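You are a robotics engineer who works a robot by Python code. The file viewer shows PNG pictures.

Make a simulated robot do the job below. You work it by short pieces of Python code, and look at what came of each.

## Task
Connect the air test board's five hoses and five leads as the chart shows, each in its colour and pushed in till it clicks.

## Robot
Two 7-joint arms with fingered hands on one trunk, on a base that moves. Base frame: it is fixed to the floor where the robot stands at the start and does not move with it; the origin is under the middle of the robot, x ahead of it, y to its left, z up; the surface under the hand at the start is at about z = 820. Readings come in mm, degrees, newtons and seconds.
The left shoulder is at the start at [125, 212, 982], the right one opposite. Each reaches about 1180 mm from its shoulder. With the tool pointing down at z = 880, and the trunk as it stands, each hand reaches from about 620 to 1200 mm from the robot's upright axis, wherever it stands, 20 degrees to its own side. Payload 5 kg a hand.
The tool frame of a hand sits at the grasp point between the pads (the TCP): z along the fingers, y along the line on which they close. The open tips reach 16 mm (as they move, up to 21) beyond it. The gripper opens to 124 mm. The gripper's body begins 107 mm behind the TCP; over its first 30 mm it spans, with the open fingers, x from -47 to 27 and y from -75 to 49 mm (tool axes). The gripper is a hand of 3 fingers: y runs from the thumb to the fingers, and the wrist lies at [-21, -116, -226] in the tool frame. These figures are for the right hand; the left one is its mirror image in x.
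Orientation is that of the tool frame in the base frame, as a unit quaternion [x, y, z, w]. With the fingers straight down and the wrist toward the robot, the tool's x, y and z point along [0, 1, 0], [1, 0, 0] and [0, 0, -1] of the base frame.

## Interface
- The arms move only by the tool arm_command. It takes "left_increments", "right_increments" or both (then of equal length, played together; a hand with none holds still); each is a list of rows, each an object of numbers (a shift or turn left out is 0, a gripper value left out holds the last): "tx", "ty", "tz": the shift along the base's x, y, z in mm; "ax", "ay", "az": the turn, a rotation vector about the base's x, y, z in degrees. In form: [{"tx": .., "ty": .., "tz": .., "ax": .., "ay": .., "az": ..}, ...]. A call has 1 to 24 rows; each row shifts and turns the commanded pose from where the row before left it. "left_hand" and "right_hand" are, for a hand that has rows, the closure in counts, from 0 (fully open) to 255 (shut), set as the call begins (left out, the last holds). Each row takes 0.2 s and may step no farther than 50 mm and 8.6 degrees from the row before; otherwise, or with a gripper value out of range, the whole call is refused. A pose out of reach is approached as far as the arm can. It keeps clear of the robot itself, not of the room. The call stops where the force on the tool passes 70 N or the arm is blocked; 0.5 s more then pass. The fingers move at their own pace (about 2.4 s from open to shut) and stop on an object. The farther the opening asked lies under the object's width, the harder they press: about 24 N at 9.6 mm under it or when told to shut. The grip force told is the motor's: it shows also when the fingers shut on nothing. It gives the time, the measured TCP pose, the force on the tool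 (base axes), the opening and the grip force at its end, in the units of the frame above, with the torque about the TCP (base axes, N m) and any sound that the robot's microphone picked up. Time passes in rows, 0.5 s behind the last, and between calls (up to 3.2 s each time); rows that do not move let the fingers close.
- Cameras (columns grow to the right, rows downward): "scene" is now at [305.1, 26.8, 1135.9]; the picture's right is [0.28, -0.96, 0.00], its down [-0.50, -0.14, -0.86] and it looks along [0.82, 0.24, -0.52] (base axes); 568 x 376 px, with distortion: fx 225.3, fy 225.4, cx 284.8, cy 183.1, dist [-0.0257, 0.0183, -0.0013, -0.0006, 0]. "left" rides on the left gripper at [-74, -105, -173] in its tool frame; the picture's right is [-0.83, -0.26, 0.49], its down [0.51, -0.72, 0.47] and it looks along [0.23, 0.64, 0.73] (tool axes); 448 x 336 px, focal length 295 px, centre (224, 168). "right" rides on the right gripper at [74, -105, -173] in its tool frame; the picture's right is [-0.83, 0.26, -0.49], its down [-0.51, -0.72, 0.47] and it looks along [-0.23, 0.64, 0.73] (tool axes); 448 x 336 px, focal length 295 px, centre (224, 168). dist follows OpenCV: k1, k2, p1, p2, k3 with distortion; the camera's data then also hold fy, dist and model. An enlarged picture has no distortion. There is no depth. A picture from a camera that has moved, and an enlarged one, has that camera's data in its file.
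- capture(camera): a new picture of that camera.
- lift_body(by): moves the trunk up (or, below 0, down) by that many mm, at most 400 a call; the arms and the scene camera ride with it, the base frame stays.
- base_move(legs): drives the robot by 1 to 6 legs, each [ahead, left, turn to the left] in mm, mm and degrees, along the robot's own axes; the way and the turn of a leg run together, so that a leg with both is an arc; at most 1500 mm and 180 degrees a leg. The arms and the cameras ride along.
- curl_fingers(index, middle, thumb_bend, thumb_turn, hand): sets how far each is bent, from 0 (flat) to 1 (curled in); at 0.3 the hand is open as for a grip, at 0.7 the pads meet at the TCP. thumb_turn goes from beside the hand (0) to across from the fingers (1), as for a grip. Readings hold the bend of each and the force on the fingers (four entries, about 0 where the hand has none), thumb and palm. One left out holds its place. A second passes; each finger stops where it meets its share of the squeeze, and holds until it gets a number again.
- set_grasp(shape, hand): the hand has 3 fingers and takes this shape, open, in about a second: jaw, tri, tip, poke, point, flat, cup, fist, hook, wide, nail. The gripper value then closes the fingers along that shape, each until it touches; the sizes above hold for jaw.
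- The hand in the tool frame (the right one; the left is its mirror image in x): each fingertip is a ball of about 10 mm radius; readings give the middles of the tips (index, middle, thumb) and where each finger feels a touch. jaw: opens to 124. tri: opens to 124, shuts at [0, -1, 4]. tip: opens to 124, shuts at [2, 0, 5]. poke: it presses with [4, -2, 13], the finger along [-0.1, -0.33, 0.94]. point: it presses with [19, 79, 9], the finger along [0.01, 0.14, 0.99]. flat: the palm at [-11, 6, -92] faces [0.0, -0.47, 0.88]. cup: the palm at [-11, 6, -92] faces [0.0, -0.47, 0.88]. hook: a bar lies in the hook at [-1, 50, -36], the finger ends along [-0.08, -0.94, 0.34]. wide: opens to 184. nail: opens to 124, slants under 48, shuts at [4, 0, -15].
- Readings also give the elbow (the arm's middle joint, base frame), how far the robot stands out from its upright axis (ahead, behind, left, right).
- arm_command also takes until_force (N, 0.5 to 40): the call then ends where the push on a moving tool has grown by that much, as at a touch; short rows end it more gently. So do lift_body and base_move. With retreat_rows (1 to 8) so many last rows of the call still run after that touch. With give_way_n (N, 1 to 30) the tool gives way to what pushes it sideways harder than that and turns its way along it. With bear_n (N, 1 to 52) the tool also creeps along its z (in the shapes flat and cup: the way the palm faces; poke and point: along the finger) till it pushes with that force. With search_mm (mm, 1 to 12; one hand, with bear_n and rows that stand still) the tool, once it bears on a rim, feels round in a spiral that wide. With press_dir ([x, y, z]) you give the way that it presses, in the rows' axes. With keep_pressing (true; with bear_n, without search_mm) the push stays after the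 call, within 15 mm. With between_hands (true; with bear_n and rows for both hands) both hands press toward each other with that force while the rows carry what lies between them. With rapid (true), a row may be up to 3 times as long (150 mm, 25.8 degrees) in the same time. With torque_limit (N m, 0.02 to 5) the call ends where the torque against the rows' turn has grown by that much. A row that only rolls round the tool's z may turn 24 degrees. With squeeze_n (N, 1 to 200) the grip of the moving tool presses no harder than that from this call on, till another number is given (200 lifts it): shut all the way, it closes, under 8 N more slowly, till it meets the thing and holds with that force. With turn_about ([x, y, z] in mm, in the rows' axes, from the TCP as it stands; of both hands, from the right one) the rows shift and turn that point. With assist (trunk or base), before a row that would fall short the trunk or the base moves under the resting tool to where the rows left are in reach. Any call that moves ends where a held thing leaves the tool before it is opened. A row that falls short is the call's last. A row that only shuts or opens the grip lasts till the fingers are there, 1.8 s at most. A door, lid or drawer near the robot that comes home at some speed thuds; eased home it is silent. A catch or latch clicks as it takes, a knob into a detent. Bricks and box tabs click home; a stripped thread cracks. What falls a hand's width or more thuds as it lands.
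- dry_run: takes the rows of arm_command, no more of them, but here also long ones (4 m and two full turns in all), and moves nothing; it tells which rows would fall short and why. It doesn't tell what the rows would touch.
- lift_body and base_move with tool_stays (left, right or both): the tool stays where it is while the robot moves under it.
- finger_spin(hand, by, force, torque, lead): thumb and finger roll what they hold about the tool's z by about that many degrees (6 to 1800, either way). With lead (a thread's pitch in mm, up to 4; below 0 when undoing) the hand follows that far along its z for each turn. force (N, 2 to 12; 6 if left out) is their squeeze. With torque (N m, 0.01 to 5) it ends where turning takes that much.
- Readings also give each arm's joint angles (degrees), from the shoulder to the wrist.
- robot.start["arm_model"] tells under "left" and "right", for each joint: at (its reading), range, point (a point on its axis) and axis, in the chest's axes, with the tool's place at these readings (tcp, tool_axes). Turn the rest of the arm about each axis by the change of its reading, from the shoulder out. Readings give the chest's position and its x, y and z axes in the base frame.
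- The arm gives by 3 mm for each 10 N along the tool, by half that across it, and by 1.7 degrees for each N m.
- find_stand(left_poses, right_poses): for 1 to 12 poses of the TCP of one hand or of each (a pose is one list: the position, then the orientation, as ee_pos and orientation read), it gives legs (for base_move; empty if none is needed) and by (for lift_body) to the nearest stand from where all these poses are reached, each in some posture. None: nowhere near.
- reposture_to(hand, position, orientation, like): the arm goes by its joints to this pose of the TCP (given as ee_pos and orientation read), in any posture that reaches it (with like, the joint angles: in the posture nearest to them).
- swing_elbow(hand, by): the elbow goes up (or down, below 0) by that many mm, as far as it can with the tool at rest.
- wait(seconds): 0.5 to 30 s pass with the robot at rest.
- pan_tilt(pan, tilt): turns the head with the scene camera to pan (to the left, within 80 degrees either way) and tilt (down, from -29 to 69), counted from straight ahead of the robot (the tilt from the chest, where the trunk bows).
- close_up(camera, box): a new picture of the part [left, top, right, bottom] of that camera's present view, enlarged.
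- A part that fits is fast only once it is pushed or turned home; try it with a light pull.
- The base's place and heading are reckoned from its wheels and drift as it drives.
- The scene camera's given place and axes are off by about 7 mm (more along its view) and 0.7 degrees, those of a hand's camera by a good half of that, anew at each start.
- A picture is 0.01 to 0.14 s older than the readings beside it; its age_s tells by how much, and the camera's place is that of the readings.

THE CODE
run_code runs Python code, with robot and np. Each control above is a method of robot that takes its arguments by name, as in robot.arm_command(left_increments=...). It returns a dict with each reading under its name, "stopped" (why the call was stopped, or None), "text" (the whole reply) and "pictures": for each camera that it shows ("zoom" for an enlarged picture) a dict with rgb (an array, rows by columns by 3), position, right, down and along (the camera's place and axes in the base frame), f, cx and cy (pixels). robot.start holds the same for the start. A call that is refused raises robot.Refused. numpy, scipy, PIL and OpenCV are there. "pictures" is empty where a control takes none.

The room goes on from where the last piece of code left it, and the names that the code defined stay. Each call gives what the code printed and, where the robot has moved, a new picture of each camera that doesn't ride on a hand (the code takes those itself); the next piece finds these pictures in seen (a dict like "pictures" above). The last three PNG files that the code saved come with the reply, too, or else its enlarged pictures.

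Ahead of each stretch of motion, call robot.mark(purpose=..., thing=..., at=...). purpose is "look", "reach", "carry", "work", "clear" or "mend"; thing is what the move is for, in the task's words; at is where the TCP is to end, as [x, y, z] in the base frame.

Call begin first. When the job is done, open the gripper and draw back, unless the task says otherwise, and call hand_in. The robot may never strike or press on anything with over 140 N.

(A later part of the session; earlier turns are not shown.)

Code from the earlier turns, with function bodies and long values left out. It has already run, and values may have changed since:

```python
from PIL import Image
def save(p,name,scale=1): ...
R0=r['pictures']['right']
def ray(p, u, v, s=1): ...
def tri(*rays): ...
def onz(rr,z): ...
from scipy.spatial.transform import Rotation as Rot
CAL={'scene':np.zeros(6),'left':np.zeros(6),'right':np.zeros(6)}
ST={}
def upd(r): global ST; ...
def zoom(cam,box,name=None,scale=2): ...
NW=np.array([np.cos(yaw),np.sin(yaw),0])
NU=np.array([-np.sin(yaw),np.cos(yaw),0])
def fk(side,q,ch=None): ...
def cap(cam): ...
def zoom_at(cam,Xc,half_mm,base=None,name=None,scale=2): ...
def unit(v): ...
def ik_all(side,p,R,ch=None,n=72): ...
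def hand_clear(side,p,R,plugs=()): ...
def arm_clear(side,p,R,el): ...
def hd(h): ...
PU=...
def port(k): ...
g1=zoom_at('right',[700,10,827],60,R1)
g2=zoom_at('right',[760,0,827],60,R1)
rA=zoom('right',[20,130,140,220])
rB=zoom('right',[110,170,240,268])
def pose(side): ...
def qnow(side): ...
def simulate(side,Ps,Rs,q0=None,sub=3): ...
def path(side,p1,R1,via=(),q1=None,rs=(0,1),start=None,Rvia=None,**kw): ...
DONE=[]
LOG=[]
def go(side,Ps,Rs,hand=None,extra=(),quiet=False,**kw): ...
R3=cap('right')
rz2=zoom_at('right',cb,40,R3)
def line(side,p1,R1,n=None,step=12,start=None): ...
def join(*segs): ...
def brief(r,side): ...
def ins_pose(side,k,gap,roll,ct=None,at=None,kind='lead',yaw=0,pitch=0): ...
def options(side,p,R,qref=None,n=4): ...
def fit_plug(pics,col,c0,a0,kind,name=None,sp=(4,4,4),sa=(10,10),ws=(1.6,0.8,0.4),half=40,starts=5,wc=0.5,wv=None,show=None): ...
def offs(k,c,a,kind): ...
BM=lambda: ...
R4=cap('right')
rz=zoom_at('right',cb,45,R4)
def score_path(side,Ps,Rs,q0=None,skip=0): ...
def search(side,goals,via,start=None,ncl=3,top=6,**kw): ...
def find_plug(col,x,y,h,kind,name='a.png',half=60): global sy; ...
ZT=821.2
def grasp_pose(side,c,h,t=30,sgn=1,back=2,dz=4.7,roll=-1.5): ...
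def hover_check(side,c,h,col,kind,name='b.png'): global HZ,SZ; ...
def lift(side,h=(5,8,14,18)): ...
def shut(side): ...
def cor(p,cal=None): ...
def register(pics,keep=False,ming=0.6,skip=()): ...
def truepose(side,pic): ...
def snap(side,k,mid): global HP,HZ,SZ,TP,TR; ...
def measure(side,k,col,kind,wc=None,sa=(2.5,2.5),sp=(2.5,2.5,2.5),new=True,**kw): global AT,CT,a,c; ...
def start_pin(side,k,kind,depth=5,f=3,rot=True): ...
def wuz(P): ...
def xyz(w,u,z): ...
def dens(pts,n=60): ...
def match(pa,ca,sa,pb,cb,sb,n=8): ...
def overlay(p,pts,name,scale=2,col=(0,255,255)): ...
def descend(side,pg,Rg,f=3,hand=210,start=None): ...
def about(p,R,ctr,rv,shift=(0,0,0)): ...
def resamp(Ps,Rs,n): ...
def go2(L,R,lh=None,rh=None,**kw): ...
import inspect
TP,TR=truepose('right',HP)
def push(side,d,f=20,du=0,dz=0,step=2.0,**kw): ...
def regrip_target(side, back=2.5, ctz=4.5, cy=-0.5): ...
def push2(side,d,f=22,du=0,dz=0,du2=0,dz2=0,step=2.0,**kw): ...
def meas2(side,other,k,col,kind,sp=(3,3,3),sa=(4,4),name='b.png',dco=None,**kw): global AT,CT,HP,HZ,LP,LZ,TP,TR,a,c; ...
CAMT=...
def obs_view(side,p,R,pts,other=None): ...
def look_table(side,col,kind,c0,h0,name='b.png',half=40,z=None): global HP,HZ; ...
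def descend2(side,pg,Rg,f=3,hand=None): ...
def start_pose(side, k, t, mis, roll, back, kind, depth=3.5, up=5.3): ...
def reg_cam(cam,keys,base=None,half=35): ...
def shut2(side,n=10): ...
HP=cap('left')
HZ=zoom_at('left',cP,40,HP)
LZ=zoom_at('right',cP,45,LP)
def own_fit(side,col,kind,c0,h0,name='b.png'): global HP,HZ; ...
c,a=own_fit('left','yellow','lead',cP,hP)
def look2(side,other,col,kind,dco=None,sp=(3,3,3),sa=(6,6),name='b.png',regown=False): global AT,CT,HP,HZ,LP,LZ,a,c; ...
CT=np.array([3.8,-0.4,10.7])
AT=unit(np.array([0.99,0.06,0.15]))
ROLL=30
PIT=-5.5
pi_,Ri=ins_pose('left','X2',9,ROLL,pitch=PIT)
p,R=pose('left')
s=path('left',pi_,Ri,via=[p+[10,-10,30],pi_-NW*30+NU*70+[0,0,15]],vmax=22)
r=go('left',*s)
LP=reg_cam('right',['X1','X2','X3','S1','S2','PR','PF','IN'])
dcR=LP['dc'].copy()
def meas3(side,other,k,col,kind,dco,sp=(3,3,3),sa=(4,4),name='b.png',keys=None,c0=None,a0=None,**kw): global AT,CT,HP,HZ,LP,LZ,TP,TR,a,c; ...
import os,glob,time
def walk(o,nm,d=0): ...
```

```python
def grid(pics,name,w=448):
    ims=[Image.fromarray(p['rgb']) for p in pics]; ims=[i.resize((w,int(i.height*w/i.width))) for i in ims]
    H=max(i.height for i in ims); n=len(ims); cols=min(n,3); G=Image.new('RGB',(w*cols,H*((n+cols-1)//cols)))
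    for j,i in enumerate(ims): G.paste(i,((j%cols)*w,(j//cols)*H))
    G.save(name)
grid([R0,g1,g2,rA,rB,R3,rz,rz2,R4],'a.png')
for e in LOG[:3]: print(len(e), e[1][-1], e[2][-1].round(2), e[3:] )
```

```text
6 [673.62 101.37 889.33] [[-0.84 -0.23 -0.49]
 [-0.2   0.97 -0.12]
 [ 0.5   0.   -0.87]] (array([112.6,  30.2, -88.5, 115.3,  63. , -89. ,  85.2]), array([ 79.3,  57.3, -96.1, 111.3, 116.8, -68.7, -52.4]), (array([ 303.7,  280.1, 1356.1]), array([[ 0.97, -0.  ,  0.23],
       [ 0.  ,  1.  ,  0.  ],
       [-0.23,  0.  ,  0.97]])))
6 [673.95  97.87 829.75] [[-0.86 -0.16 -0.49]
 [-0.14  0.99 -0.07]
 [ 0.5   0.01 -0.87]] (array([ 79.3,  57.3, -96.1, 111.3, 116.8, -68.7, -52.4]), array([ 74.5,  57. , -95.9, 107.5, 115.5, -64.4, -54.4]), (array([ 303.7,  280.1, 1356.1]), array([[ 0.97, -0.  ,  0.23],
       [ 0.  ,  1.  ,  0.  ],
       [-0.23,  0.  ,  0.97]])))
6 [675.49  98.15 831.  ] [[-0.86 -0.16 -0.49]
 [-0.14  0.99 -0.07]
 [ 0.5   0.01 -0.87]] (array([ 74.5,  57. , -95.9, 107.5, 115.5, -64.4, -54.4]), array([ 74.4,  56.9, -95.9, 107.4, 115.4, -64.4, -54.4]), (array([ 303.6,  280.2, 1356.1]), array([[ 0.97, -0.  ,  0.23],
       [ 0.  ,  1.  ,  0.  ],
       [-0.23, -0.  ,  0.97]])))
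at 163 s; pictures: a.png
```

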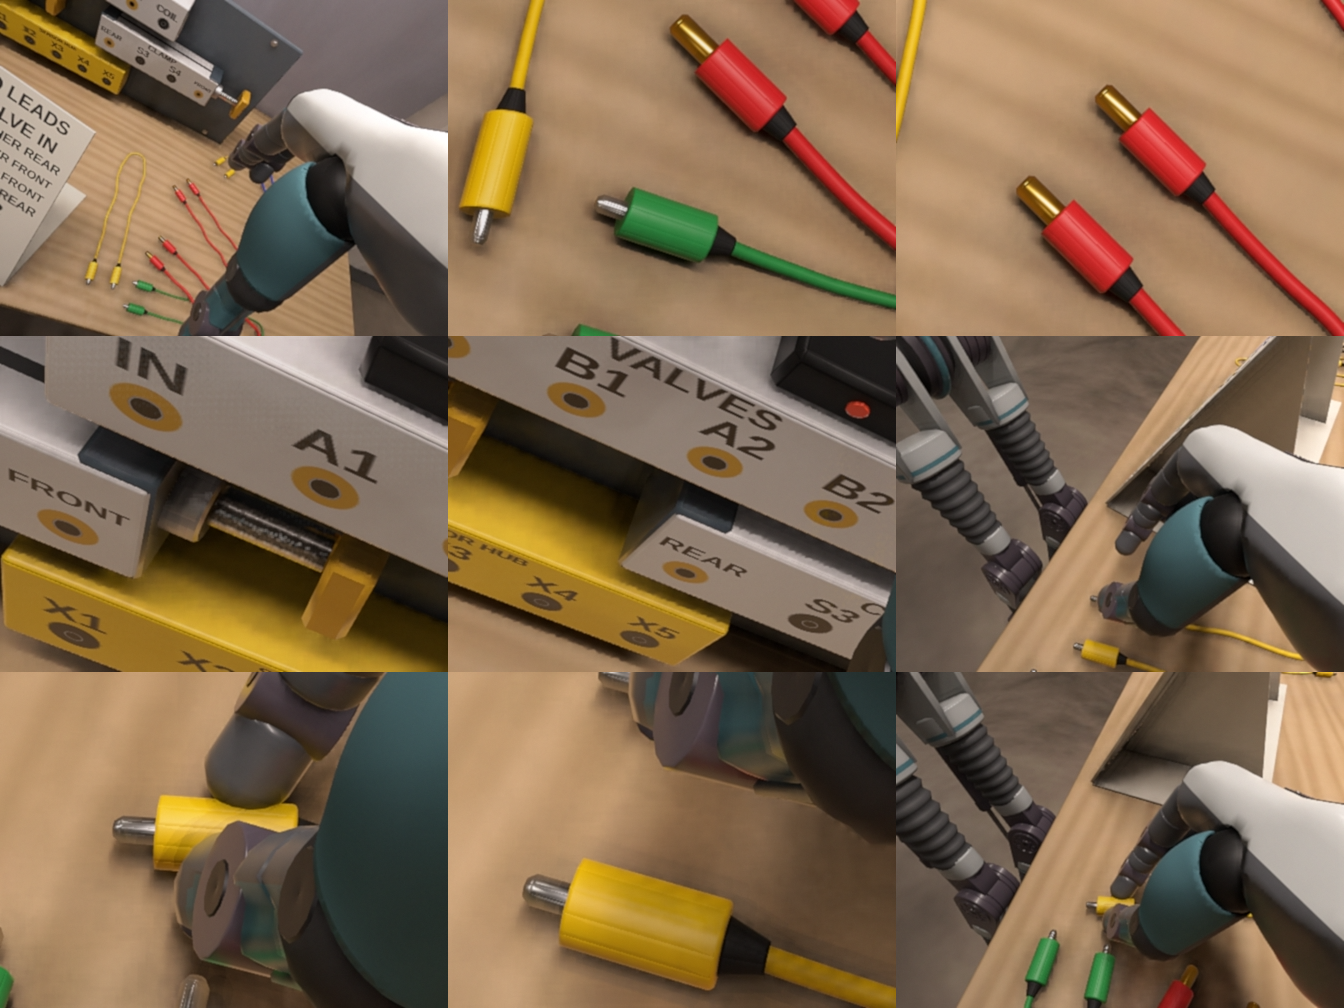

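```python
LZ=zoom_at('right',np.array([935,445,828.]),50,LP); LZ['dc']=dcR; HP=reg_cam('left',['X1','X3','X5','S3','A2','B2','COIL']); HZ=zoom_at('left',np.array([935,445,828.]),50,HP); HZ['dc']=HP['dc']
X=onz(ray(cor(LP),148,137),828.2); print(X)
c,a=fit_plug([HZ,LZ],'yellow',np.array(X),hd(-35),'lead','b.png',sp=(5,5,0.3),sa=(12,0.3)); cP=np.array([c[0],c[1],ZT+7]); hP=np.degrees(np.arctan2(a[1],a[0])); print(cP,hP)
robot.mark(purpose='mend',thing='yellow lead (plug for HUB X2): new grip',at=list((cP+[0,0,8]).round()))
r=upd(robot.curl_fingers(hand='left',index=0.76,thumb_bend=0.52)); brief(r,'left'); print(r['left_bend'])
p,R=pose('left')
save(zoom_at('right',p,55),'a.png'); save(zoom_at('left',p,55),'c.png')
```

```text
reg left ['X1', 'X1', 'X5', 'S3', 'A2', 'B2', 'A2', 'B2', 'COIL', 'B2', 'COIL'] [-2.88 -0.85  1.83  0.03 -0.05 -0.03] rms 0.34
[942.83 444.41 828.2 ]
fit shift [ 2.68 -2.64  0.22  0.   -0.07] score 0.50 2nd [ 0.   -0.04  0.02  0.27 -0.06]
[943.51 440.7  828.2 ] -34.996852424272966
t 164.6 stop:  []
 p [964.2, 448.9, 889.4] F [0.8, 0.2, 0.3] M [-0.01, -0.01, 0.0] open 21.3 grip 0.0
 q [40.7, 46.8, -38.3, 91.3, 114.4, -50.1, -84.1] el [505.5, 825.4, 1061.4] tips [[-7.1, 4.7, 3.2], [12.4, -3.6, -57.0], [1.9, -29.8, 4.3]] ff [0.0, 0.1, 0.0, 0.0, 0.0, 0.0] touch None
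[0.71, 0.93, 0.64, 1.0]
at 165 s; pictures: scene, b.png, a.png, c.png
```

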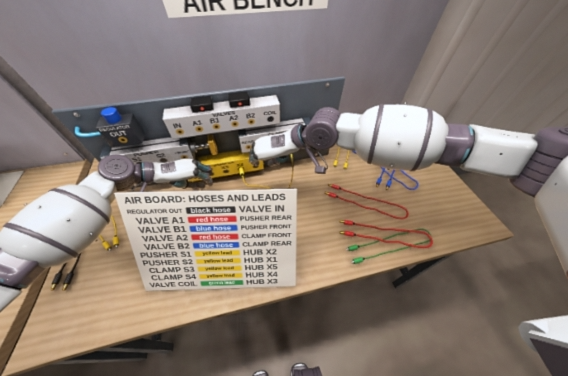

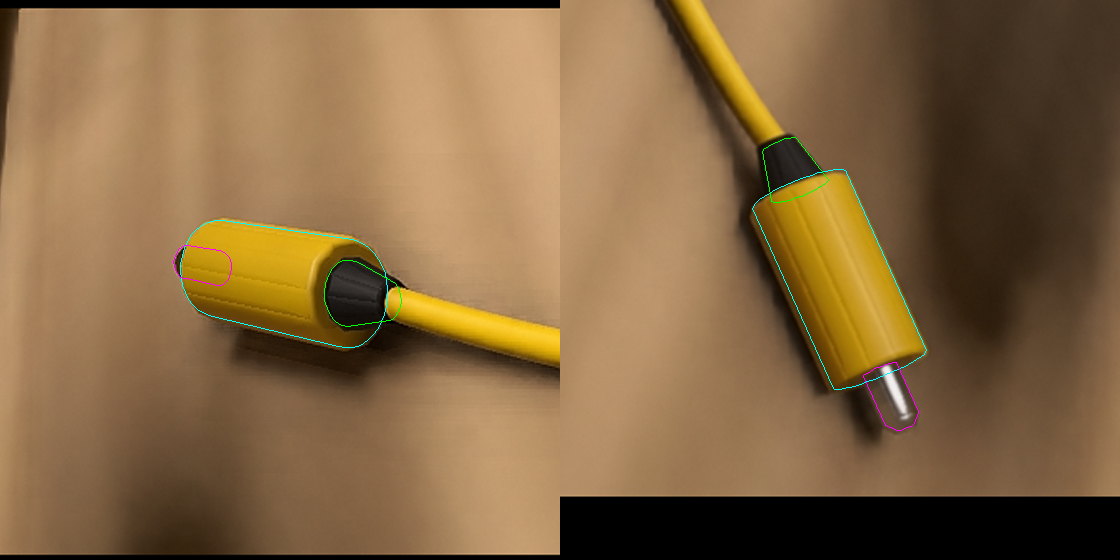

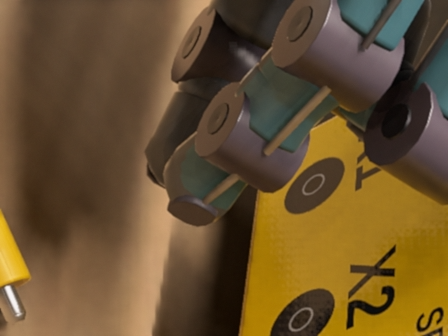

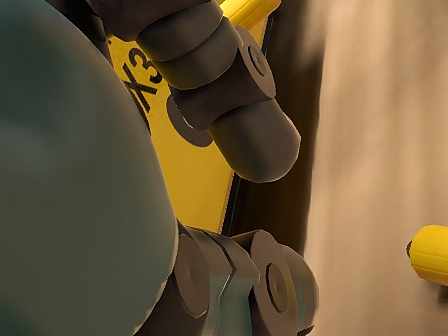

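```python
r=upd(robot.wait(seconds=0.5)); brief(r,'left'); print(r['left_bend'],r['left_shape'])
p,R=pose('left')
save(zoom_at('right',p,55),'a.png'); save(zoom_at('left',p,55),'c.png')
```

```text
t 165.1 stop:  []
 p [964.2, 448.8, 889.3] F [0.0, 0.2, -1.0] M [0.02, 0.0, 0.0] open 29.2 grip 0.1
 q [40.7, 46.8, -38.3, 91.3, 114.4, -50.1, -84.1] el [505.5, 825.4, 1061.4] tips [[-7.3, 3.0, 3.1], [12.4, -3.6, -57.0], [3.5, -40.2, 3.8]] ff [0.1, 0.1, 0.0, 0.0, 0.0, 0.0] touch None
[0.72, 0.93, 0.54, 1.0] fingers
at 165 s; pictures: scene, a.png, c.png
```

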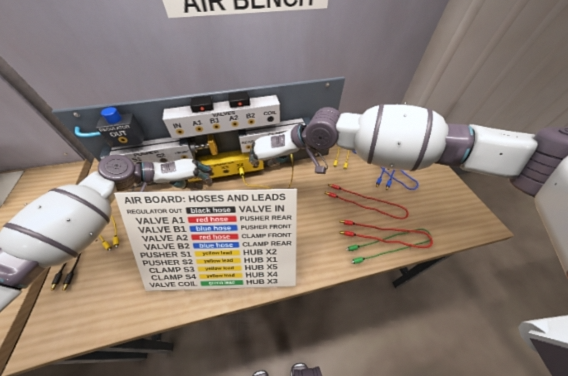

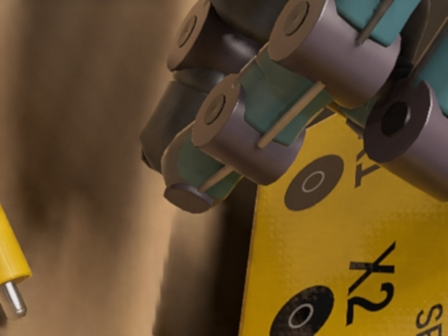

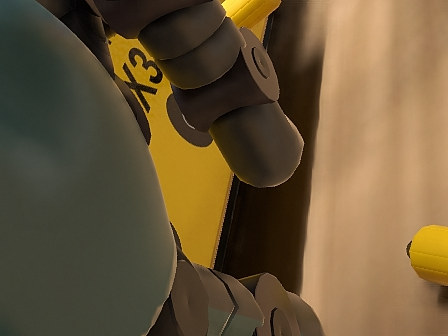

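```python
r=upd(robot.curl_fingers(hand='left',index=0.82,thumb_turn=0.91)); brief(r,'left'); print(r['left_bend'])
p,R=pose('left')
save(zoom_at('right',p,55),'a.png'); save(zoom_at('left',p,55),'c.png')
```

```text
t 166.4 stop:  []
 p [964.2, 448.9, 889.4] F [-0.7, 0.6, -0.2] M [-0.01, 0.03, 0.0] open 23.6 grip 0.1
 q [40.7, 46.8, -38.3, 91.3, 114.4, -50.1, -84.1] el [505.5, 825.4, 1061.4] tips [[-7.1, -3.7, -2.9], [12.4, -3.6, -57.0], [-11.4, -42.2, 4.0]] ff [0.0, 0.0, 0.0, 0.1, 0.0, 0.0] touch None
[0.75, 0.93, 0.56, 0.95]
at 166 s; pictures: scene, a.png, c.png
```

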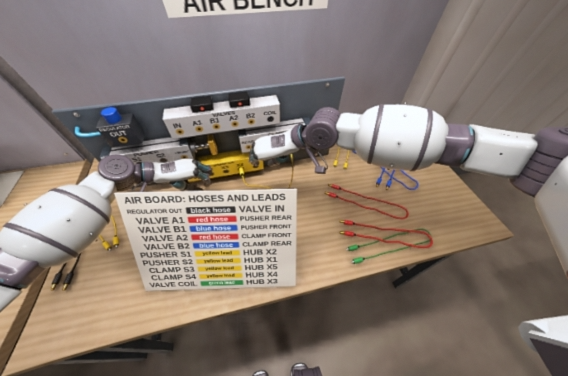

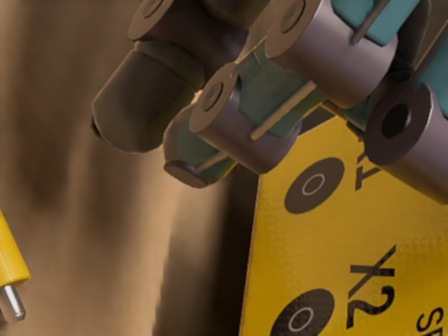

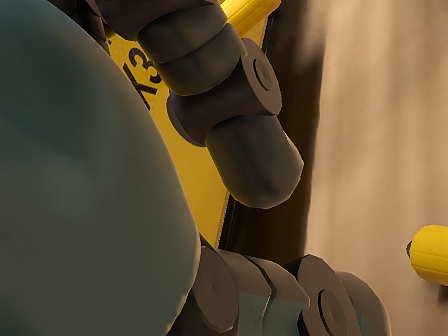

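```python
p,R=pose('left')
A_=zoom_at('right',p,55); A_['dc']=dcR; B_=zoom_at('left',p,55); HP=reg_cam('left',['X1','X3','X5','S3','A2','B2','COIL']); B_['dc']=HP['dc']; TP,TR=truepose('left',HP)
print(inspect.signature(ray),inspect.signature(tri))
X,e=tri(ray(cor(A_),213,97),ray(cor(B_),263,72)); print('DIP cap',TR.T@(X-TP),e)
def onplane_tool(pic,u,v,x):
    o,d=ray(cor(pic),u,v); o=TR.T@(o-TP); d=TR.T@d; return o+d*(x-o[0])/d[0]
print('PIP cap',onplane_tool(A_,290,17,(TR.T@(X-TP))[0]-1),'nail',onplane_tool(A_,183,175,-7.1),'thumb nail',onplane_tool(A_,94,128,-16))
T=np.array(ST['left_fingertips'])
for nm,pic in (('a.png',A_),('c.png',B_)):
    pts=[TP+TR@T[0],TP+TR@T[2]]
    for j in (0,2):
        for an in np.linspace(0,2*np.pi,12,endpoint=False):
            q=cor(pic); d=unit(pts[j//2]-q['position']); e1=unit(np.cross(d,[0,0,1])); e2=np.cross(d,e1); pts.append(pts[j//2]+8.5*(e1*np.cos(an)+e2*np.sin(an)))
    overlay(pic,pts,nm)
```

```text
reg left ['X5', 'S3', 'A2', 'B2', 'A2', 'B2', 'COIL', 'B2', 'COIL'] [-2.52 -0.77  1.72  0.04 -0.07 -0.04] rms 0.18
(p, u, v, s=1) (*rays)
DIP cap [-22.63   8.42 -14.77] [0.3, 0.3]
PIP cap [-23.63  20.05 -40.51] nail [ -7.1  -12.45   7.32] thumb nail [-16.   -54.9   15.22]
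at 166 s; pictures: a.png, c.png
```

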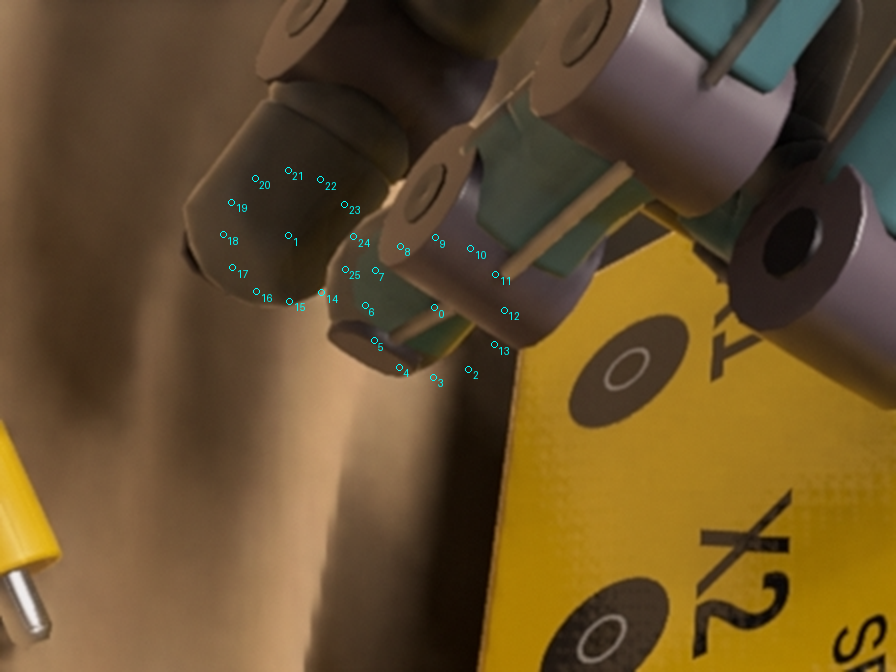

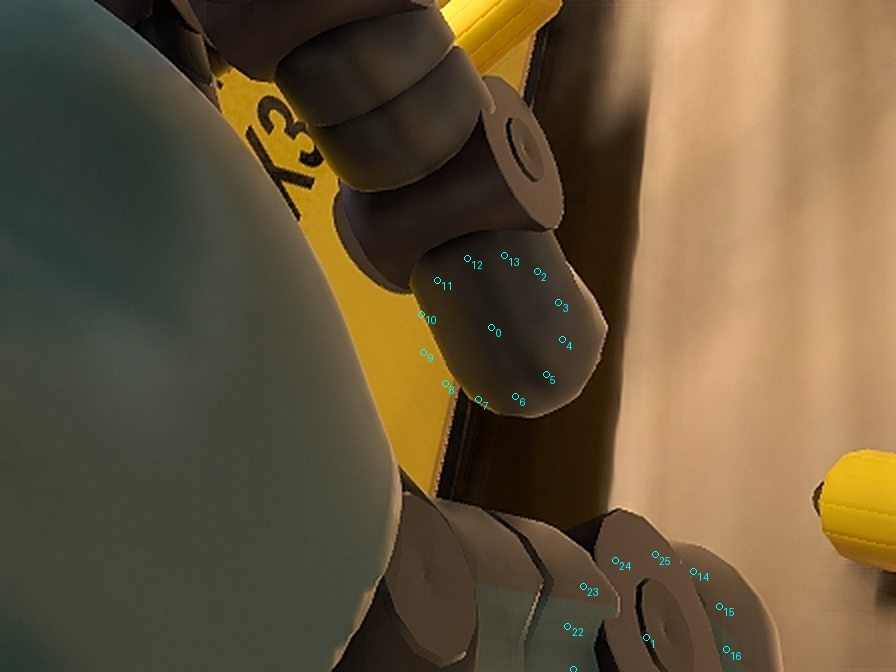

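```python
print(CAL)
CAL['left']=np.array(CAL['left'])+np.array([-2.3,-0.6,1.3,0.04,-0.06,-0.03])
r=upd(robot.curl_fingers(hand='left',index=0.845,thumb_turn=0.96,thumb_bend=0.505)); brief(r,'left'); print(r['left_bend'])
p,R=pose('left')
A_=zoom_at('right',p,55); A_['dc']=dcR; B_=zoom_at('left',p,55)
T=np.array(ST['left_fingertips'])
for nm,pic in (('a.png',A_),('c.png',B_)):
    pts=[p+R@T[0],p+R@T[2]]
    for j in (0,2):
        for an in np.linspace(0,2*np.pi,12,endpoint=False):
            q=cor(pic); d=unit(pts[j//2]-q['position']); e1=unit(np.cross(d,[0,0,1])); e2=np.cross(d,e1); pts.append(pts[j//2]+8.5*(e1*np.cos(an)+e2*np.sin(an)))
    overlay(pic,pts,nm)
```

```text
{'scene': array([ 7.5 , -2.85, -0.59,  0.32,  0.83,  0.08]), 'left': array([ 4.79, -2.77,  0.36, -0.12, -0.12, -0.06]), 'right': array([ 1.47, -3.06, -9.41,  0.01, -0.16,  0.18])}
t 167.7 stop:  []
 p [964.2, 448.8, 889.3] F [-0.6, -0.8, -0.6] M [0.0, 0.01, -0.02] open 22.6 grip 0.0
 q [40.7, 46.8, -38.3, 91.3, 114.4, -50.1, -84.1] el [505.5, 825.4, 1061.4] tips [[-7.3, -9.8, -9.2], [12.4, -3.6, -57.0], [-7.0, -43.7, 4.1]] ff [0.1, 0.0, 0.0, 0.0, 0.0, 0.0] touch None
[0.78, 0.93, 0.55, 0.97]
at 168 s; pictures: scene, a.png, c.png
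```

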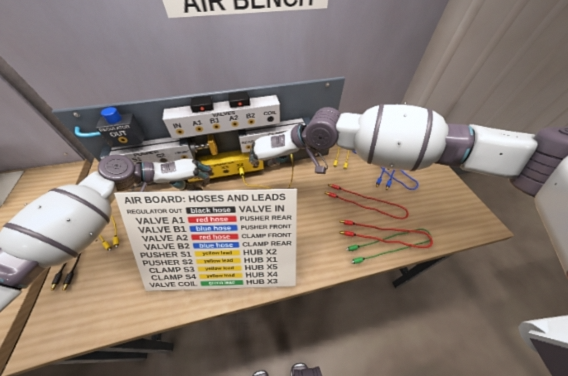

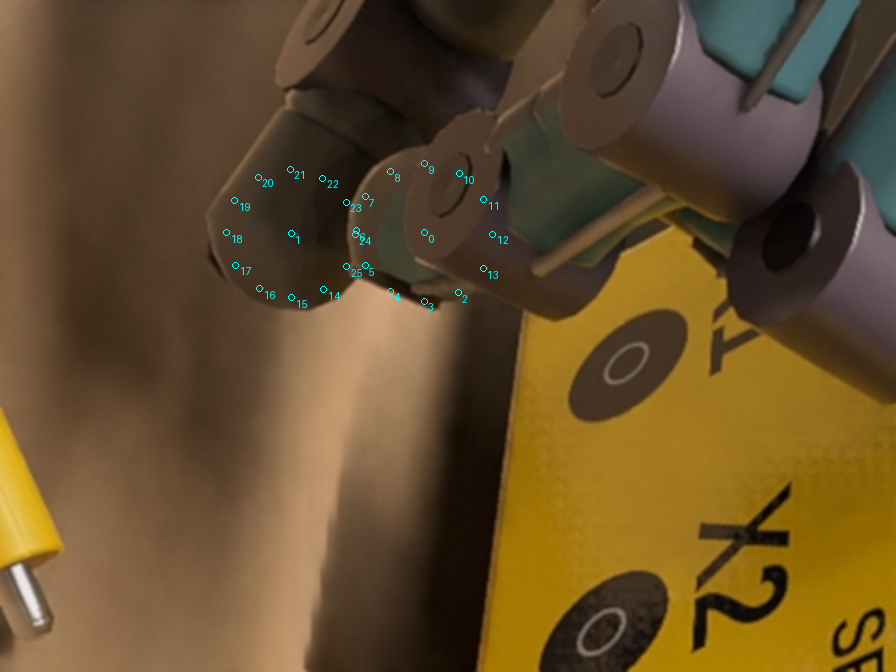

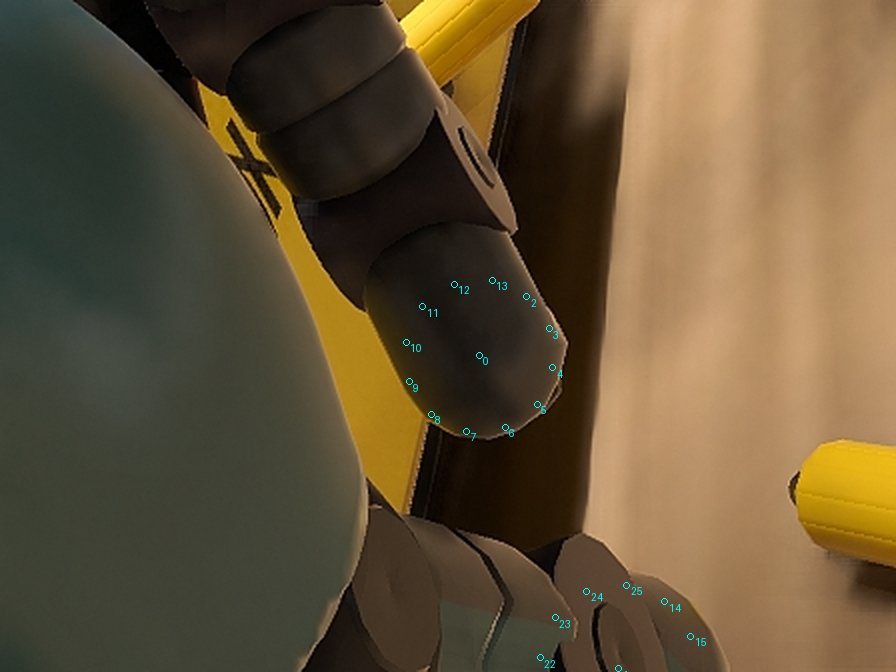

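```python
LP=cap('right'); LP['dc']=dcR
Xs=onz(ray(cor(LP),60+200/5.6,242/5.6),823.5); Xf=onz(ray(cor(LP),60+362/5.6,202/5.6),823); print('stay corner',Xs,wuz(Xs),'foot corner',Xf,wuz(Xf),'top',wuz(np.array([795,599,1085.])),wuz(np.array([748,182,1085.])))
o,d=ray(cor(LP),60+330/5.6,0)
for zz in (850,870,890,910): print(zz,wuz(onz((o,d),zz)))
def pframe(side,phi,t,skew=0):
    sx=1 if side=='left' else -1; f,tt=np.radians([phi,t])
    n0=np.array([0,np.sin(f),np.cos(f)]); x=np.array([sx,0,0.])
    at=x*np.cos(tt)+n0*np.sin(tt); nt=-x*np.sin(tt)+n0*np.cos(tt)
    at=Rot.from_rotvec(nt*np.radians(skew)).apply(at); return at,nt
def gpose(side,cP,h,phi,t,G,back=3,up=3.4,skew=0):
    at,nt=pframe(side,phi,t,skew); Ft=np.c_[at,np.cross(nt,at),nt]; aw=hd(h); nw=np.array([0,0,-1.]); R=np.c_[aw,np.cross(nw,aw),nw]@Ft.T
    ct=G+at*back+nt*up; return cP-R@ct,R,ct,at
T=np.array(ST['left_fingertips']); I=T[0]; dline=unit(T[2]-I); G=I+dline*(16.2+1.8); print(G)
pg,Rg,ct,at=gpose('left',cP,hP,21,15,G,back=4)
print(pg,ct,at,hand_clear('left',pg,Rg,DONE))
p,R=pose('left')
s=path('left',pg+[0,0,22],Rg,via=[(p+pg)/2+[-10,0,25]],vmax=20); print(score_path('left',*s))
print('cam',wuz(pg+Rg@CAMT['left'][0]),'wrist',wuz(pg+Rg@np.array([21,-116,-226])))
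print(options('left',pg,Rg))
```

```text
stay corner [817.66 514.27 823.5 ] [-182.17  442.1   823.5 ] foot corner [837.35 593.82 823.  ] [-155.34  519.54  823.  ] top [-197.05  528.54 1085.  ] [-281.71  117.53 1085.  ]
850 [-195.71  531.78  850.  ]
870 [-198.64  488.44  870.  ]
890 [-201.57  445.09  890.  ]
910 [-204.49  401.75  910.  ]
[ -7.15 -26.56  -2.63]
[934.76 417.72 821.89] [ -4.17 -25.01   1.41] [0.97 0.09 0.24] {'table': (2, 12), 'board': (36, 16), 'chart': (75, 16), 'plugs': (61, 7)}
{'n': 10, 'err': 0.0, 'mend': 43, 'mmin': 43, 'cl': -50, 'clend': -49, 'self': 2, 'dq': 5, 'tot': 60, 'q': [61, 42, -64, 100, 71, -72, -78]}
cam [-145.02  442.25  995.09] wrist [ -91.13  385.28 1071.28]
(array([ 103.35,   38.37, -126.03,   98.76,   96.97,  -34.68,  -74.34]), array([ 716.75,  765.63, 1330.79]), np.float64(20.884554790887194), np.float64(20.973541907135427))
at 168 s; pictures: none, as the robot has not moved
```

```python
p,R=pose('left'); q0=qnow('left')
o=ik_all('left',p,R,n=144); q,el,m=o
cands=[]
for zt in (1150,1220,1270,1310):
    idx=[i for i in range(len(q)) if q[i,4]>60 and q[i,5]<0 and q[i,2]<0]
    i=min(idx,key=lambda i:abs(el[i,2]-zt)); cands.append(q[i]); print(q[i].round(),el[i].round(),m[i].round(),arm_clear('left',p,R,el[i:i+1]).round())
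for t in (8,12,15):
    pg,Rg,ct,at=gpose('left',cP,hP,21,t,G,back=4)
    s=path('left',pg+[0,0,22],Rg,via=[(p+pg)/2+[-10,0,25]],vmax=20); s=join(s,line('left',pg,Rg,2,start=(s[0][-1],Rg)))
    for qc in cands:
        sc=score_path('left',*s,q0=qc); print(t,qc[0].round(),{x:sc[x] for x in ('mmin','cl','clend','self','q')})
```

```text
[ 58.  55. -66.  91. 137. -38. -96.] [ 543.  866. 1148.] 27.0 [56.]
[  76.   57.  -92.   91.  160.  -32. -113.] [ 579.  875. 1218.] 4.0 [59.]
[  76.   57.  -92.   91.  160.  -32. -113.] [ 579.  875. 1218.] 4.0 [59.]
[  76.   57.  -92.   91.  160.  -32. -113.] [ 579.  875. 1218.] 4.0 [59.]
8 58.0 {'mmin': 30, 'cl': -13, 'clend': -13, 'self': 17, 'q': [83, 41, -95, 95, 86, -60, -75]}
8 76.0 {'mmin': 7, 'cl': 5, 'clend': 14, 'self': 44, 'q': [109, 32, -134, 95, 111, -36, -80]}
8 76.0 {'mmin': 7, 'cl': 5, 'clend': 14, 'self': 44, 'q': [109, 32, -134, 95, 111, -36, -80]}
8 76.0 {'mmin': 7, 'cl': 5, 'clend': 14, 'self': 44, 'q': [109, 32, -134, 95, 111, -36, -80]}
12 58.0 {'mmin': 30, 'cl': -15, 'clend': -15, 'self': 24, 'q': [82, 43, -95, 97, 84, -56, -75]}
12 76.0 {'mmin': 7, 'cl': 11, 'clend': 27, 'self': 49, 'q': [109, 33, -136, 97, 108, -31, -78]}
12 76.0 {'mmin': 7, 'cl': 11, 'clend': 27, 'self': 49, 'q': [109, 33, -136, 97, 108, -31, -78]}
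12 76.0 {'mmin': 7, 'cl': 11, 'clend': 27, 'self': 49, 'q': [109, 33, -136, 97, 108, -31, -78]}
15 58.0 {'mmin': 30, 'cl': -24, 'clend': -24, 'self': 28, 'q': [81, 45, -94, 99, 82, -54, -75]}
15 76.0 {'mmin': 6, 'cl': 13, 'clend': 36, 'self': 51, 'q': [110, 33, -137, 99, 106, -27, -78]}
15 76.0 {'mmin': 6, 'cl': 13, 'clend': 36, 'self': 51, 'q': [110, 33, -137, 99, 106, -27, -78]}
15 76.0 {'mmin': 6, 'cl': 13, 'clend': 36, 'self': 51, 'q': [110, 33, -137, 99, 106, -27, -78]}
at 168 s; pictures: none, as the robot has not moved
```

```python
idx=[i for i in range(len(q)) if q[i,4]>60 and q[i,5]<0 and q[i,2]<0]
pg,Rg,ct,at=gpose('left',cP,hP,21,15,G,back=4)
for zt in (1185,1200,1215):
    i=min(idx,key=lambda i:abs(el[i,2]-zt)); qc=q[i]; print(el[i].round(),qc.round())
    for hv in (25,60):
      for rs in ((0,1),(0,0.7)):
        s=path('left',pg+[0,0,22],Rg,via=[(p+pg)/2+[0,0,hv]],vmax=20,rs=rs); s=join(s,line('left',pg,Rg,2,start=(s[0][-1],Rg)))
        sc=score_path('left',*s,q0=qc); print('  ',hv,rs,{x:sc[x] for x in ('n','mmin','cl','clend','self','q')})
```

```text
[ 560.  873. 1183.] [  67.   57.  -79.   91.  148.  -35. -104.]
   25 (0, 1) {'n': 12, 'mmin': 19, 'cl': 1, 'clend': 1, 'self': 39, 'q': [94, 42, -113, 99, 90, -43, -74]}
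   25 (0, 0.7) {'n': 13, 'mmin': 19, 'cl': 1, 'clend': 1, 'self': 37, 'q': [94, 42, -112, 99, 89, -44, -74]}
   60 (0, 1) {'n': 12, 'mmin': 19, 'cl': 1, 'clend': 1, 'self': 39, 'q': [94, 42, -112, 99, 89, -43, -74]}
   60 (0, 0.7) {'n': 14, 'mmin': 19, 'cl': 0, 'clend': 0, 'self': 37, 'q': [94, 42, -112, 99, 89, -44, -74]}
[ 567.  874. 1195.] [  70.   57.  -83.   91.  152.  -34. -107.]
   25 (0, 1) {'n': 12, 'mmin': 15, 'cl': 10, 'clend': 12, 'self': 43, 'q': [99, 40, -120, 99, 93, -38, -74]}
   25 (0, 0.7) {'n': 13, 'mmin': 15, 'cl': 6, 'clend': 11, 'self': 41, 'q': [99, 41, -119, 99, 93, -39, -74]}
   60 (0, 1) {'n': 12, 'mmin': 15, 'cl': 10, 'clend': 11, 'self': 43, 'q': [99, 40, -120, 99, 93, -39, -74]}
   60 (0, 0.7) {'n': 14, 'mmin': 15, 'cl': 6, 'clend': 10, 'self': 40, 'q': [99, 41, -119, 99, 93, -39, -74]}
[ 579.  875. 1218.] [  76.   57.  -92.   91.  160.  -32. -113.]
   25 (0, 1) {'n': 12, 'mmin': 6, 'cl': 10, 'clend': 36, 'self': 51, 'q': [110, 33, -137, 99, 106, -27, -77]}
   25 (0, 0.7) {'n': 13, 'mmin': 7, 'cl': 6, 'clend': 36, 'self': 50, 'q': [110, 34, -136, 99, 105, -28, -77]}
   60 (0, 1) {'n': 12, 'mmin': 7, 'cl': 10, 'clend': 36, 'self': 50, 'q': [110, 34, -136, 99, 105, -27, -77]}
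   60 (0, 0.7) {'n': 14, 'mmin': 7, 'cl': 6, 'clend': 35, 'self': 48, 'q': [109, 34, -135, 99, 104, -28, -77]}
at 168 s; pictures: none, as the robot has not moved
```

```python
r=upd(robot.swing_elbow(hand='left',by=150)); brief(r,'left')
T=np.array(ST['left_fingertips']); I=T[0]; dline=unit(T[2]-I); G=I+dline*np.linalg.norm(T[2]-I)/2; print(G,np.linalg.norm(T[2]-I),np.degrees(np.arctan2(dline[2],-dline[1])))
PHI=np.degrees(np.arctan2(dline[2],-dline[1]))-1.5; print(PHI)
pg,Rg,ct,at=gpose('left',cP,hP,PHI,15,G,back=4); p,R=pose('left')
s=path('left',pg+[0,0,20],Rg,via=[(p+pg)/2+[-5,0,30]],vmax=20); s2=join(s,line('left',pg,Rg,2,start=(s[0][-1],Rg)))
sc=score_path('left',*s2); print(sc)
if sc['clend']>20 and sc['cl']>5:
    r=go('left',*s)
    HP=cap('left'); HZ=zoom_at('left',cP,45,HP); LZ=zoom_at('right',cP,45); LZ['dc']=dcR
    c,a=fit_plug([HZ,LZ],'yellow',cP,hd(hP),'lead','b.png',sp=(3,3,0.3),sa=(4,0.3)); print(c)
    save(cap('right'),'a.png')
```

```text
t 169.9 stop:  []
 p [964.0, 449.4, 889.7] F [0.2, 0.2, 0.7] M [-0.01, 0.0, -0.04] open 23.4 grip 0.0
 q [73.6, 57.3, -88.3, 91.6, 156.4, -32.8, -109.8] el [571.7, 877.8, 1208.7] tips [[-8.3, -16.3, -23.2], [12.4, -3.6, -57.0], [-12.2, -43.4, 2.7]] ff [0.0, 0.1, 0.0, 0.0, 0.0, 0.0] touch None
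[-10.25 -29.85 -10.25] 37.688592438561564 43.70295867487293
42.20295867487293
{'n': 14, 'err': 0.0, 'mend': 0, 'mmin': 0, 'cl': -20, 'clend': 26, 'self': 51, 'dq': 15, 'tot': 169, 'q': [114, 20, -147, 102, 63, -31, -25]}
at 170 s; pictures: scene
```

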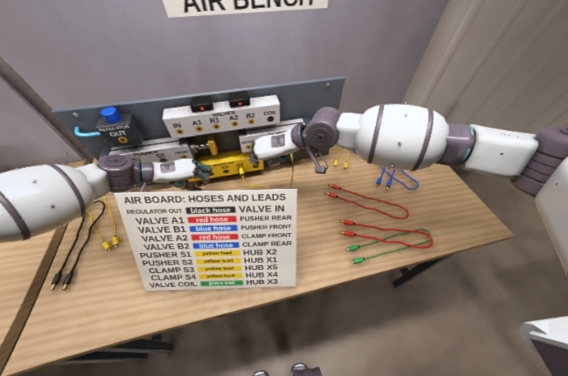

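```python
print(r['left_bend'],r['left_fingertips'])
p,R=pose('left')
A_=zoom_at('right',p,55); A_['dc']=dcR; B_=zoom_at('left',p,55)
T=np.array(ST['left_fingertips'])
for nm,pic in (('a.png',A_),('c.png',B_)):
    overlay(pic,[p+R@T[0],p+R@T[2]],nm)
print(robot.curl_fingers.__doc__)
```

```text
[0.82, 0.93, 0.41, 1.0] [[-8.3, -16.3, -23.2], [12.4, -3.6, -57.0], [-12.2, -43.4, 2.7]]
None
at 170 s; pictures: a.png, c.png
```

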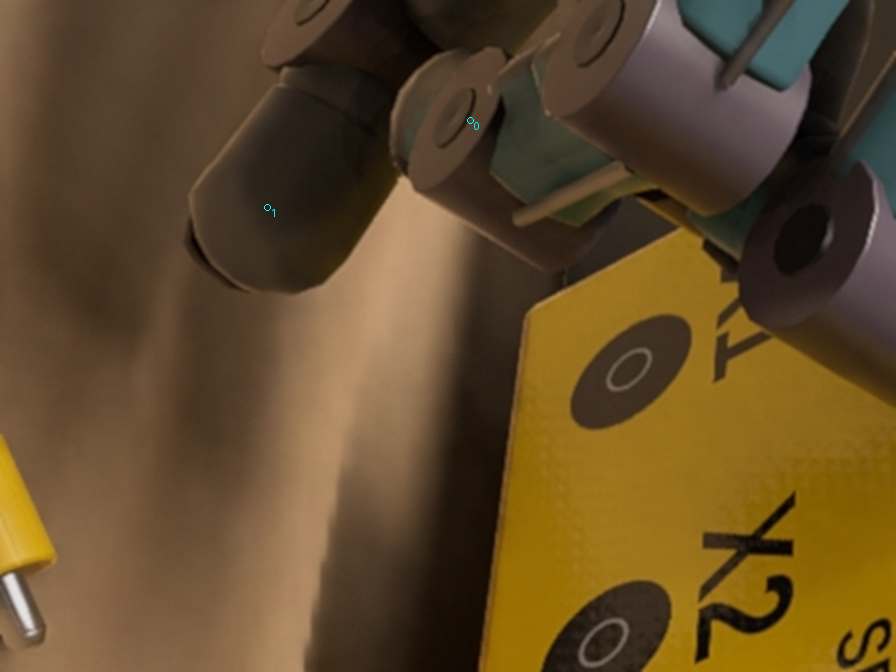

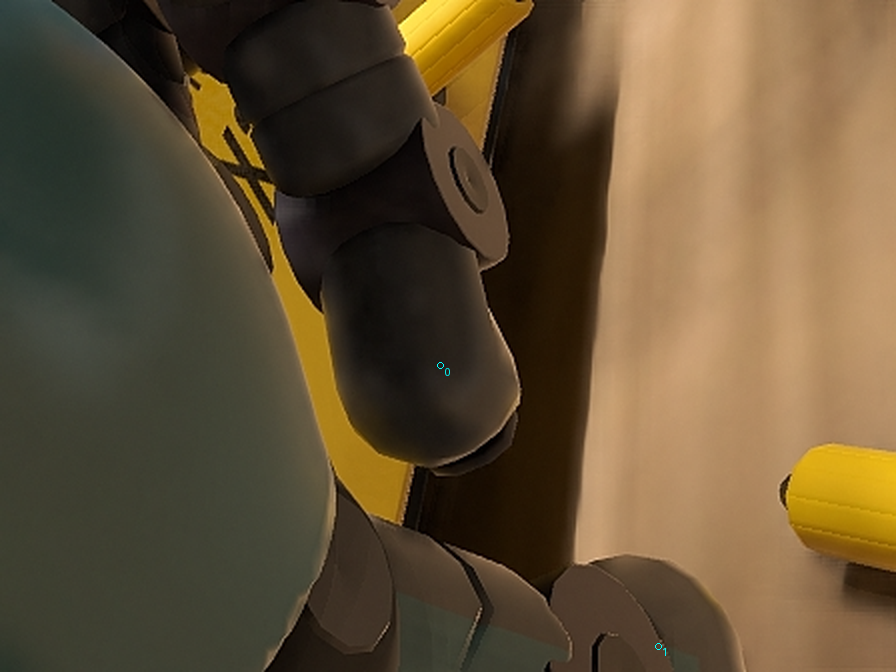

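```python
r=upd(robot.curl_fingers(hand='left',index=0.785,thumb_turn=0.97,thumb_bend=0.49)); print(r['clock'],r['left_bend'],r['left_fingertips'],r['left_opening'])
r=upd(robot.wait(seconds=1.0)); print(r['clock'],r['left_bend'],r['left_fingertips'],r['left_opening'])
```

```text
171.2 [0.79, 0.93, 0.4, 0.99] [[-8.7, -12.2, -15.0], [12.4, -3.6, -57.0], [-12.0, -48.3, 3.7]] 26.2
172.2 [0.78, 0.93, 0.4, 0.98] [[-8.3, -11.3, -11.7], [12.4, -3.6, -57.0], [-9.4, -47.6, 3.5]] 25.7
at 172 s; pictures: scene
```

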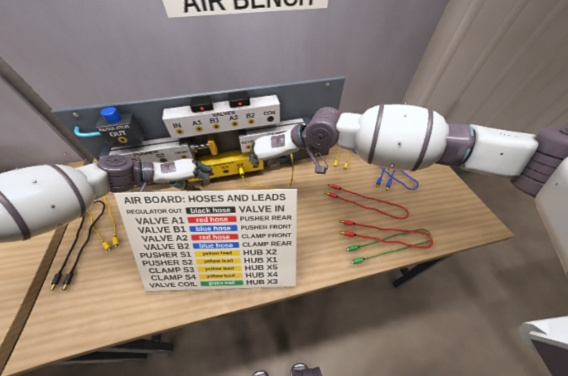

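```python
I=np.array([-8.2,-11.0,-11.0]); Tt=np.array([-7.5,-47.5,3.6]); G=(I+Tt)/2; print(G,np.linalg.norm(Tt-I))
PHI=20
pg,Rg,ct,at=gpose('left',cP,hP,PHI,15,G,back=4,up=4.2); p,R=pose('left')
s=path('left',pg+[0,0,20],Rg,via=[(p+pg)/2+[-5,0,30]],vmax=20); s2=join(s,line('left',pg,Rg,2,start=(s[0][-1],Rg)))
sc=score_path('left',*s2); print(sc)
Q=simulate('left',*s2); Q=Q[0] if isinstance(Q,tuple) else Q
for i in range(len(s2[0])):
    q=np.array(Q[min(i,len(Q)-1)]); f=fk('left',q); print(i,hand_clear('left',s2[0][i],s2[1][i],DONE),arm_clear('left',s2[0][i],s2[1][i],f[2][3][None]).round())
```

```text
[ -7.85 -29.25  -3.7 ] 39.31793483895104
{'n': 12, 'err': 0.0, 'mend': 19, 'mmin': 10, 'cl': 12, 'clend': 25, 'self': 48, 'dq': 7, 'tot': 89, 'q': [105, 37, -128, 98, 101, -33, -77]}
0 {'table': (65, 11), 'board': (21, 16), 'chart': (66, 14), 'plugs': (93, 12)} [59.]
1 {'table': (66, 11), 'board': (21, 16), 'chart': (65, 14), 'plugs': (90, 12)} [55.]
2 {'table': (68, 11), 'board': (15, 16), 'chart': (63, 14), 'plugs': (84, 12)} [46.]
3 {'table': (70, 11), 'board': (12, 16), 'chart': (62, 14), 'plugs': (78, 12)} [38.]
4 {'table': (70, 11), 'board': (12, 16), 'chart': (61, 14), 'plugs': (69, 13)} [32.]
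5 {'table': (69, 11), 'board': (14, 16), 'chart': (61, 14), 'plugs': (61, 13)} [29.]
6 {'table': (65, 12), 'board': (25, 16), 'chart': (62, 14), 'plugs': (55, 13)} [29.]
7 {'table': (53, 12), 'board': (22, 16), 'chart': (63, 14), 'plugs': (51, 13)} [29.]
8 {'table': (41, 12), 'board': (25, 16), 'chart': (64, 14), 'plugs': (52, 13)} [33.]
9 {'table': (28, 12), 'board': (31, 16), 'chart': (66, 14), 'plugs': (54, 13)} [37.]
10 {'table': (23, 12), 'board': (34, 16), 'chart': (67, 14), 'plugs': (56, 13)} [38.]
11 {'table': (13, 12), 'board': (34, 16), 'chart': (72, 14), 'plugs': (58, 13)} [31.]
12 {'table': (3, 12), 'board': (34, 16), 'chart': (77, 14), 'plugs': (61, 7)} [24.]
at 172 s; pictures: none, as the robot has not moved
```

```python
s=path('left',pg+[0,0,20],Rg,via=[(p+pg)/2+[-18,0,30]],vmax=20); print(score_path('left',*s))
r=go('left',*s); print(r['left_bend'])
HP=cap('left'); HZ=zoom_at('left',cP,45,HP); LZ=zoom_at('right',cP,45); LZ['dc']=dcR
c,a=fit_plug([HZ,LZ],'yellow',cP,hd(hP),'lead','b.png',sp=(3,3,0.3),sa=(4,0.3)); print(c)
save(cap('right'),'a.png')
```

```text
{'n': 10, 'err': 0.0, 'mend': 19, 'mmin': 10, 'cl': 18, 'clend': 34, 'self': 48, 'dq': 7, 'tot': 87, 'q': [107, 38, -128, 100, 101, -34, -76]}
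t 174.7 stop:  []
 p [935.2, 415.9, 842.2] F [1.0, 0.5, -0.1] M [0.0, 0.03, -0.01] open 22.7 grip 0.1
 q [99.6, 41.4, -117.9, 99.5, 95.0, -40.7, -75.0] el [701.5, 786.0, 1310.2] tips [[-8.3, -11.3, -11.7], [12.4, -3.6, -57.0], [-5.0, -44.9, 4.1]] ff [0.1, 0.1, 0.0, 0.0, 0.1, 0.0] touch None
[0.78, 0.93, 0.57, 0.98]
fit shift [-0.1  -1.64  0.35  0.58 -0.01] score 0.34 2nd [-0.02  0.    0.02 -0.12 -0.02]
[942.49 439.41 828.55]
at 175 s; pictures: scene, b.png, a.png
```

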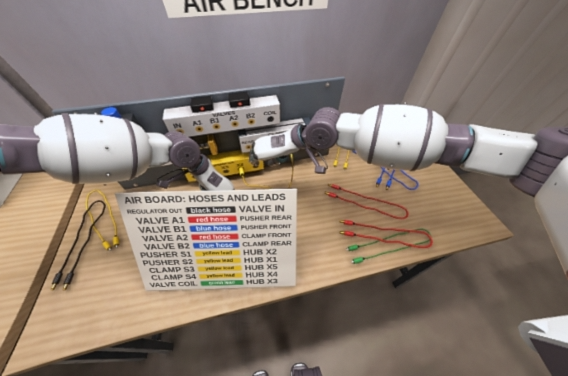

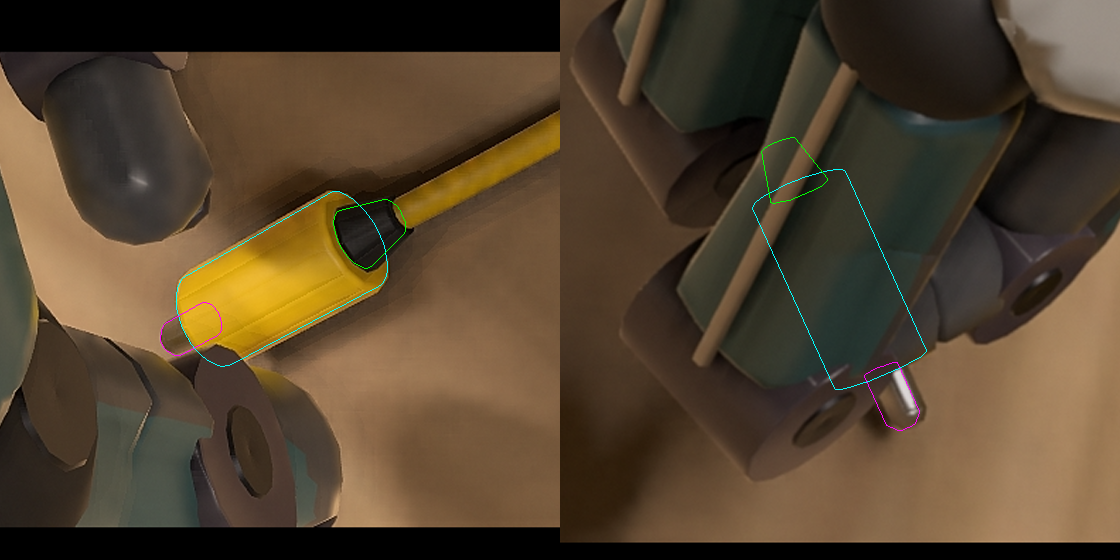

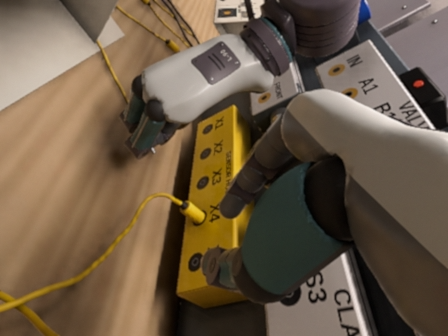

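```python
c,a=fit_plug([HZ],'yellow',cP,hd(hP),'lead','b.png',sp=(3,3,0.1),sa=(4,0.2)); print(c)
cP=np.array([c[0],c[1],ZT+7]); hP=np.degrees(np.arctan2(a[1],a[0]))
T=np.array(ST['left_fingertips']); G=(T[0]+T[2])/2; d=T[0]-T[2]; print(G,d)
pg,Rg,ct,at=gpose('left',cP,hP,PHI,15,G,back=4,up=4.2); print(pg-pose('left')[0])
print(score_path('left',*line('left',pg-[0,0,2],Rg,3)))
q=qnow('left'); f=fk('left',q); print(arm_clear('left',*pose('left'),f[2][3][None]))
save(zoom('scene',[30,90,230,222]),'a.png')
```

```text
fit shift [ 0.07 -1.71  0.03 -0.17  0.02] score 0.60 2nd [ 0.01 -0.01  0.01  0.   -0.01]
[942.59 439.27 828.23]
[ -6.65 -28.1   -3.8 ] [ -3.3  33.6 -15.8]
[ -2.3   -0.52 -20.81]
{'n': 3, 'err': 0.0, 'mend': 29, 'mmin': 29, 'cl': 8, 'clend': 8, 'self': 42, 'dq': 1, 'tot': 3, 'q': [98, 41, -118, 98, 94, -39, -76]}
[23.64]
at 175 s; pictures: b.png, a.png
```

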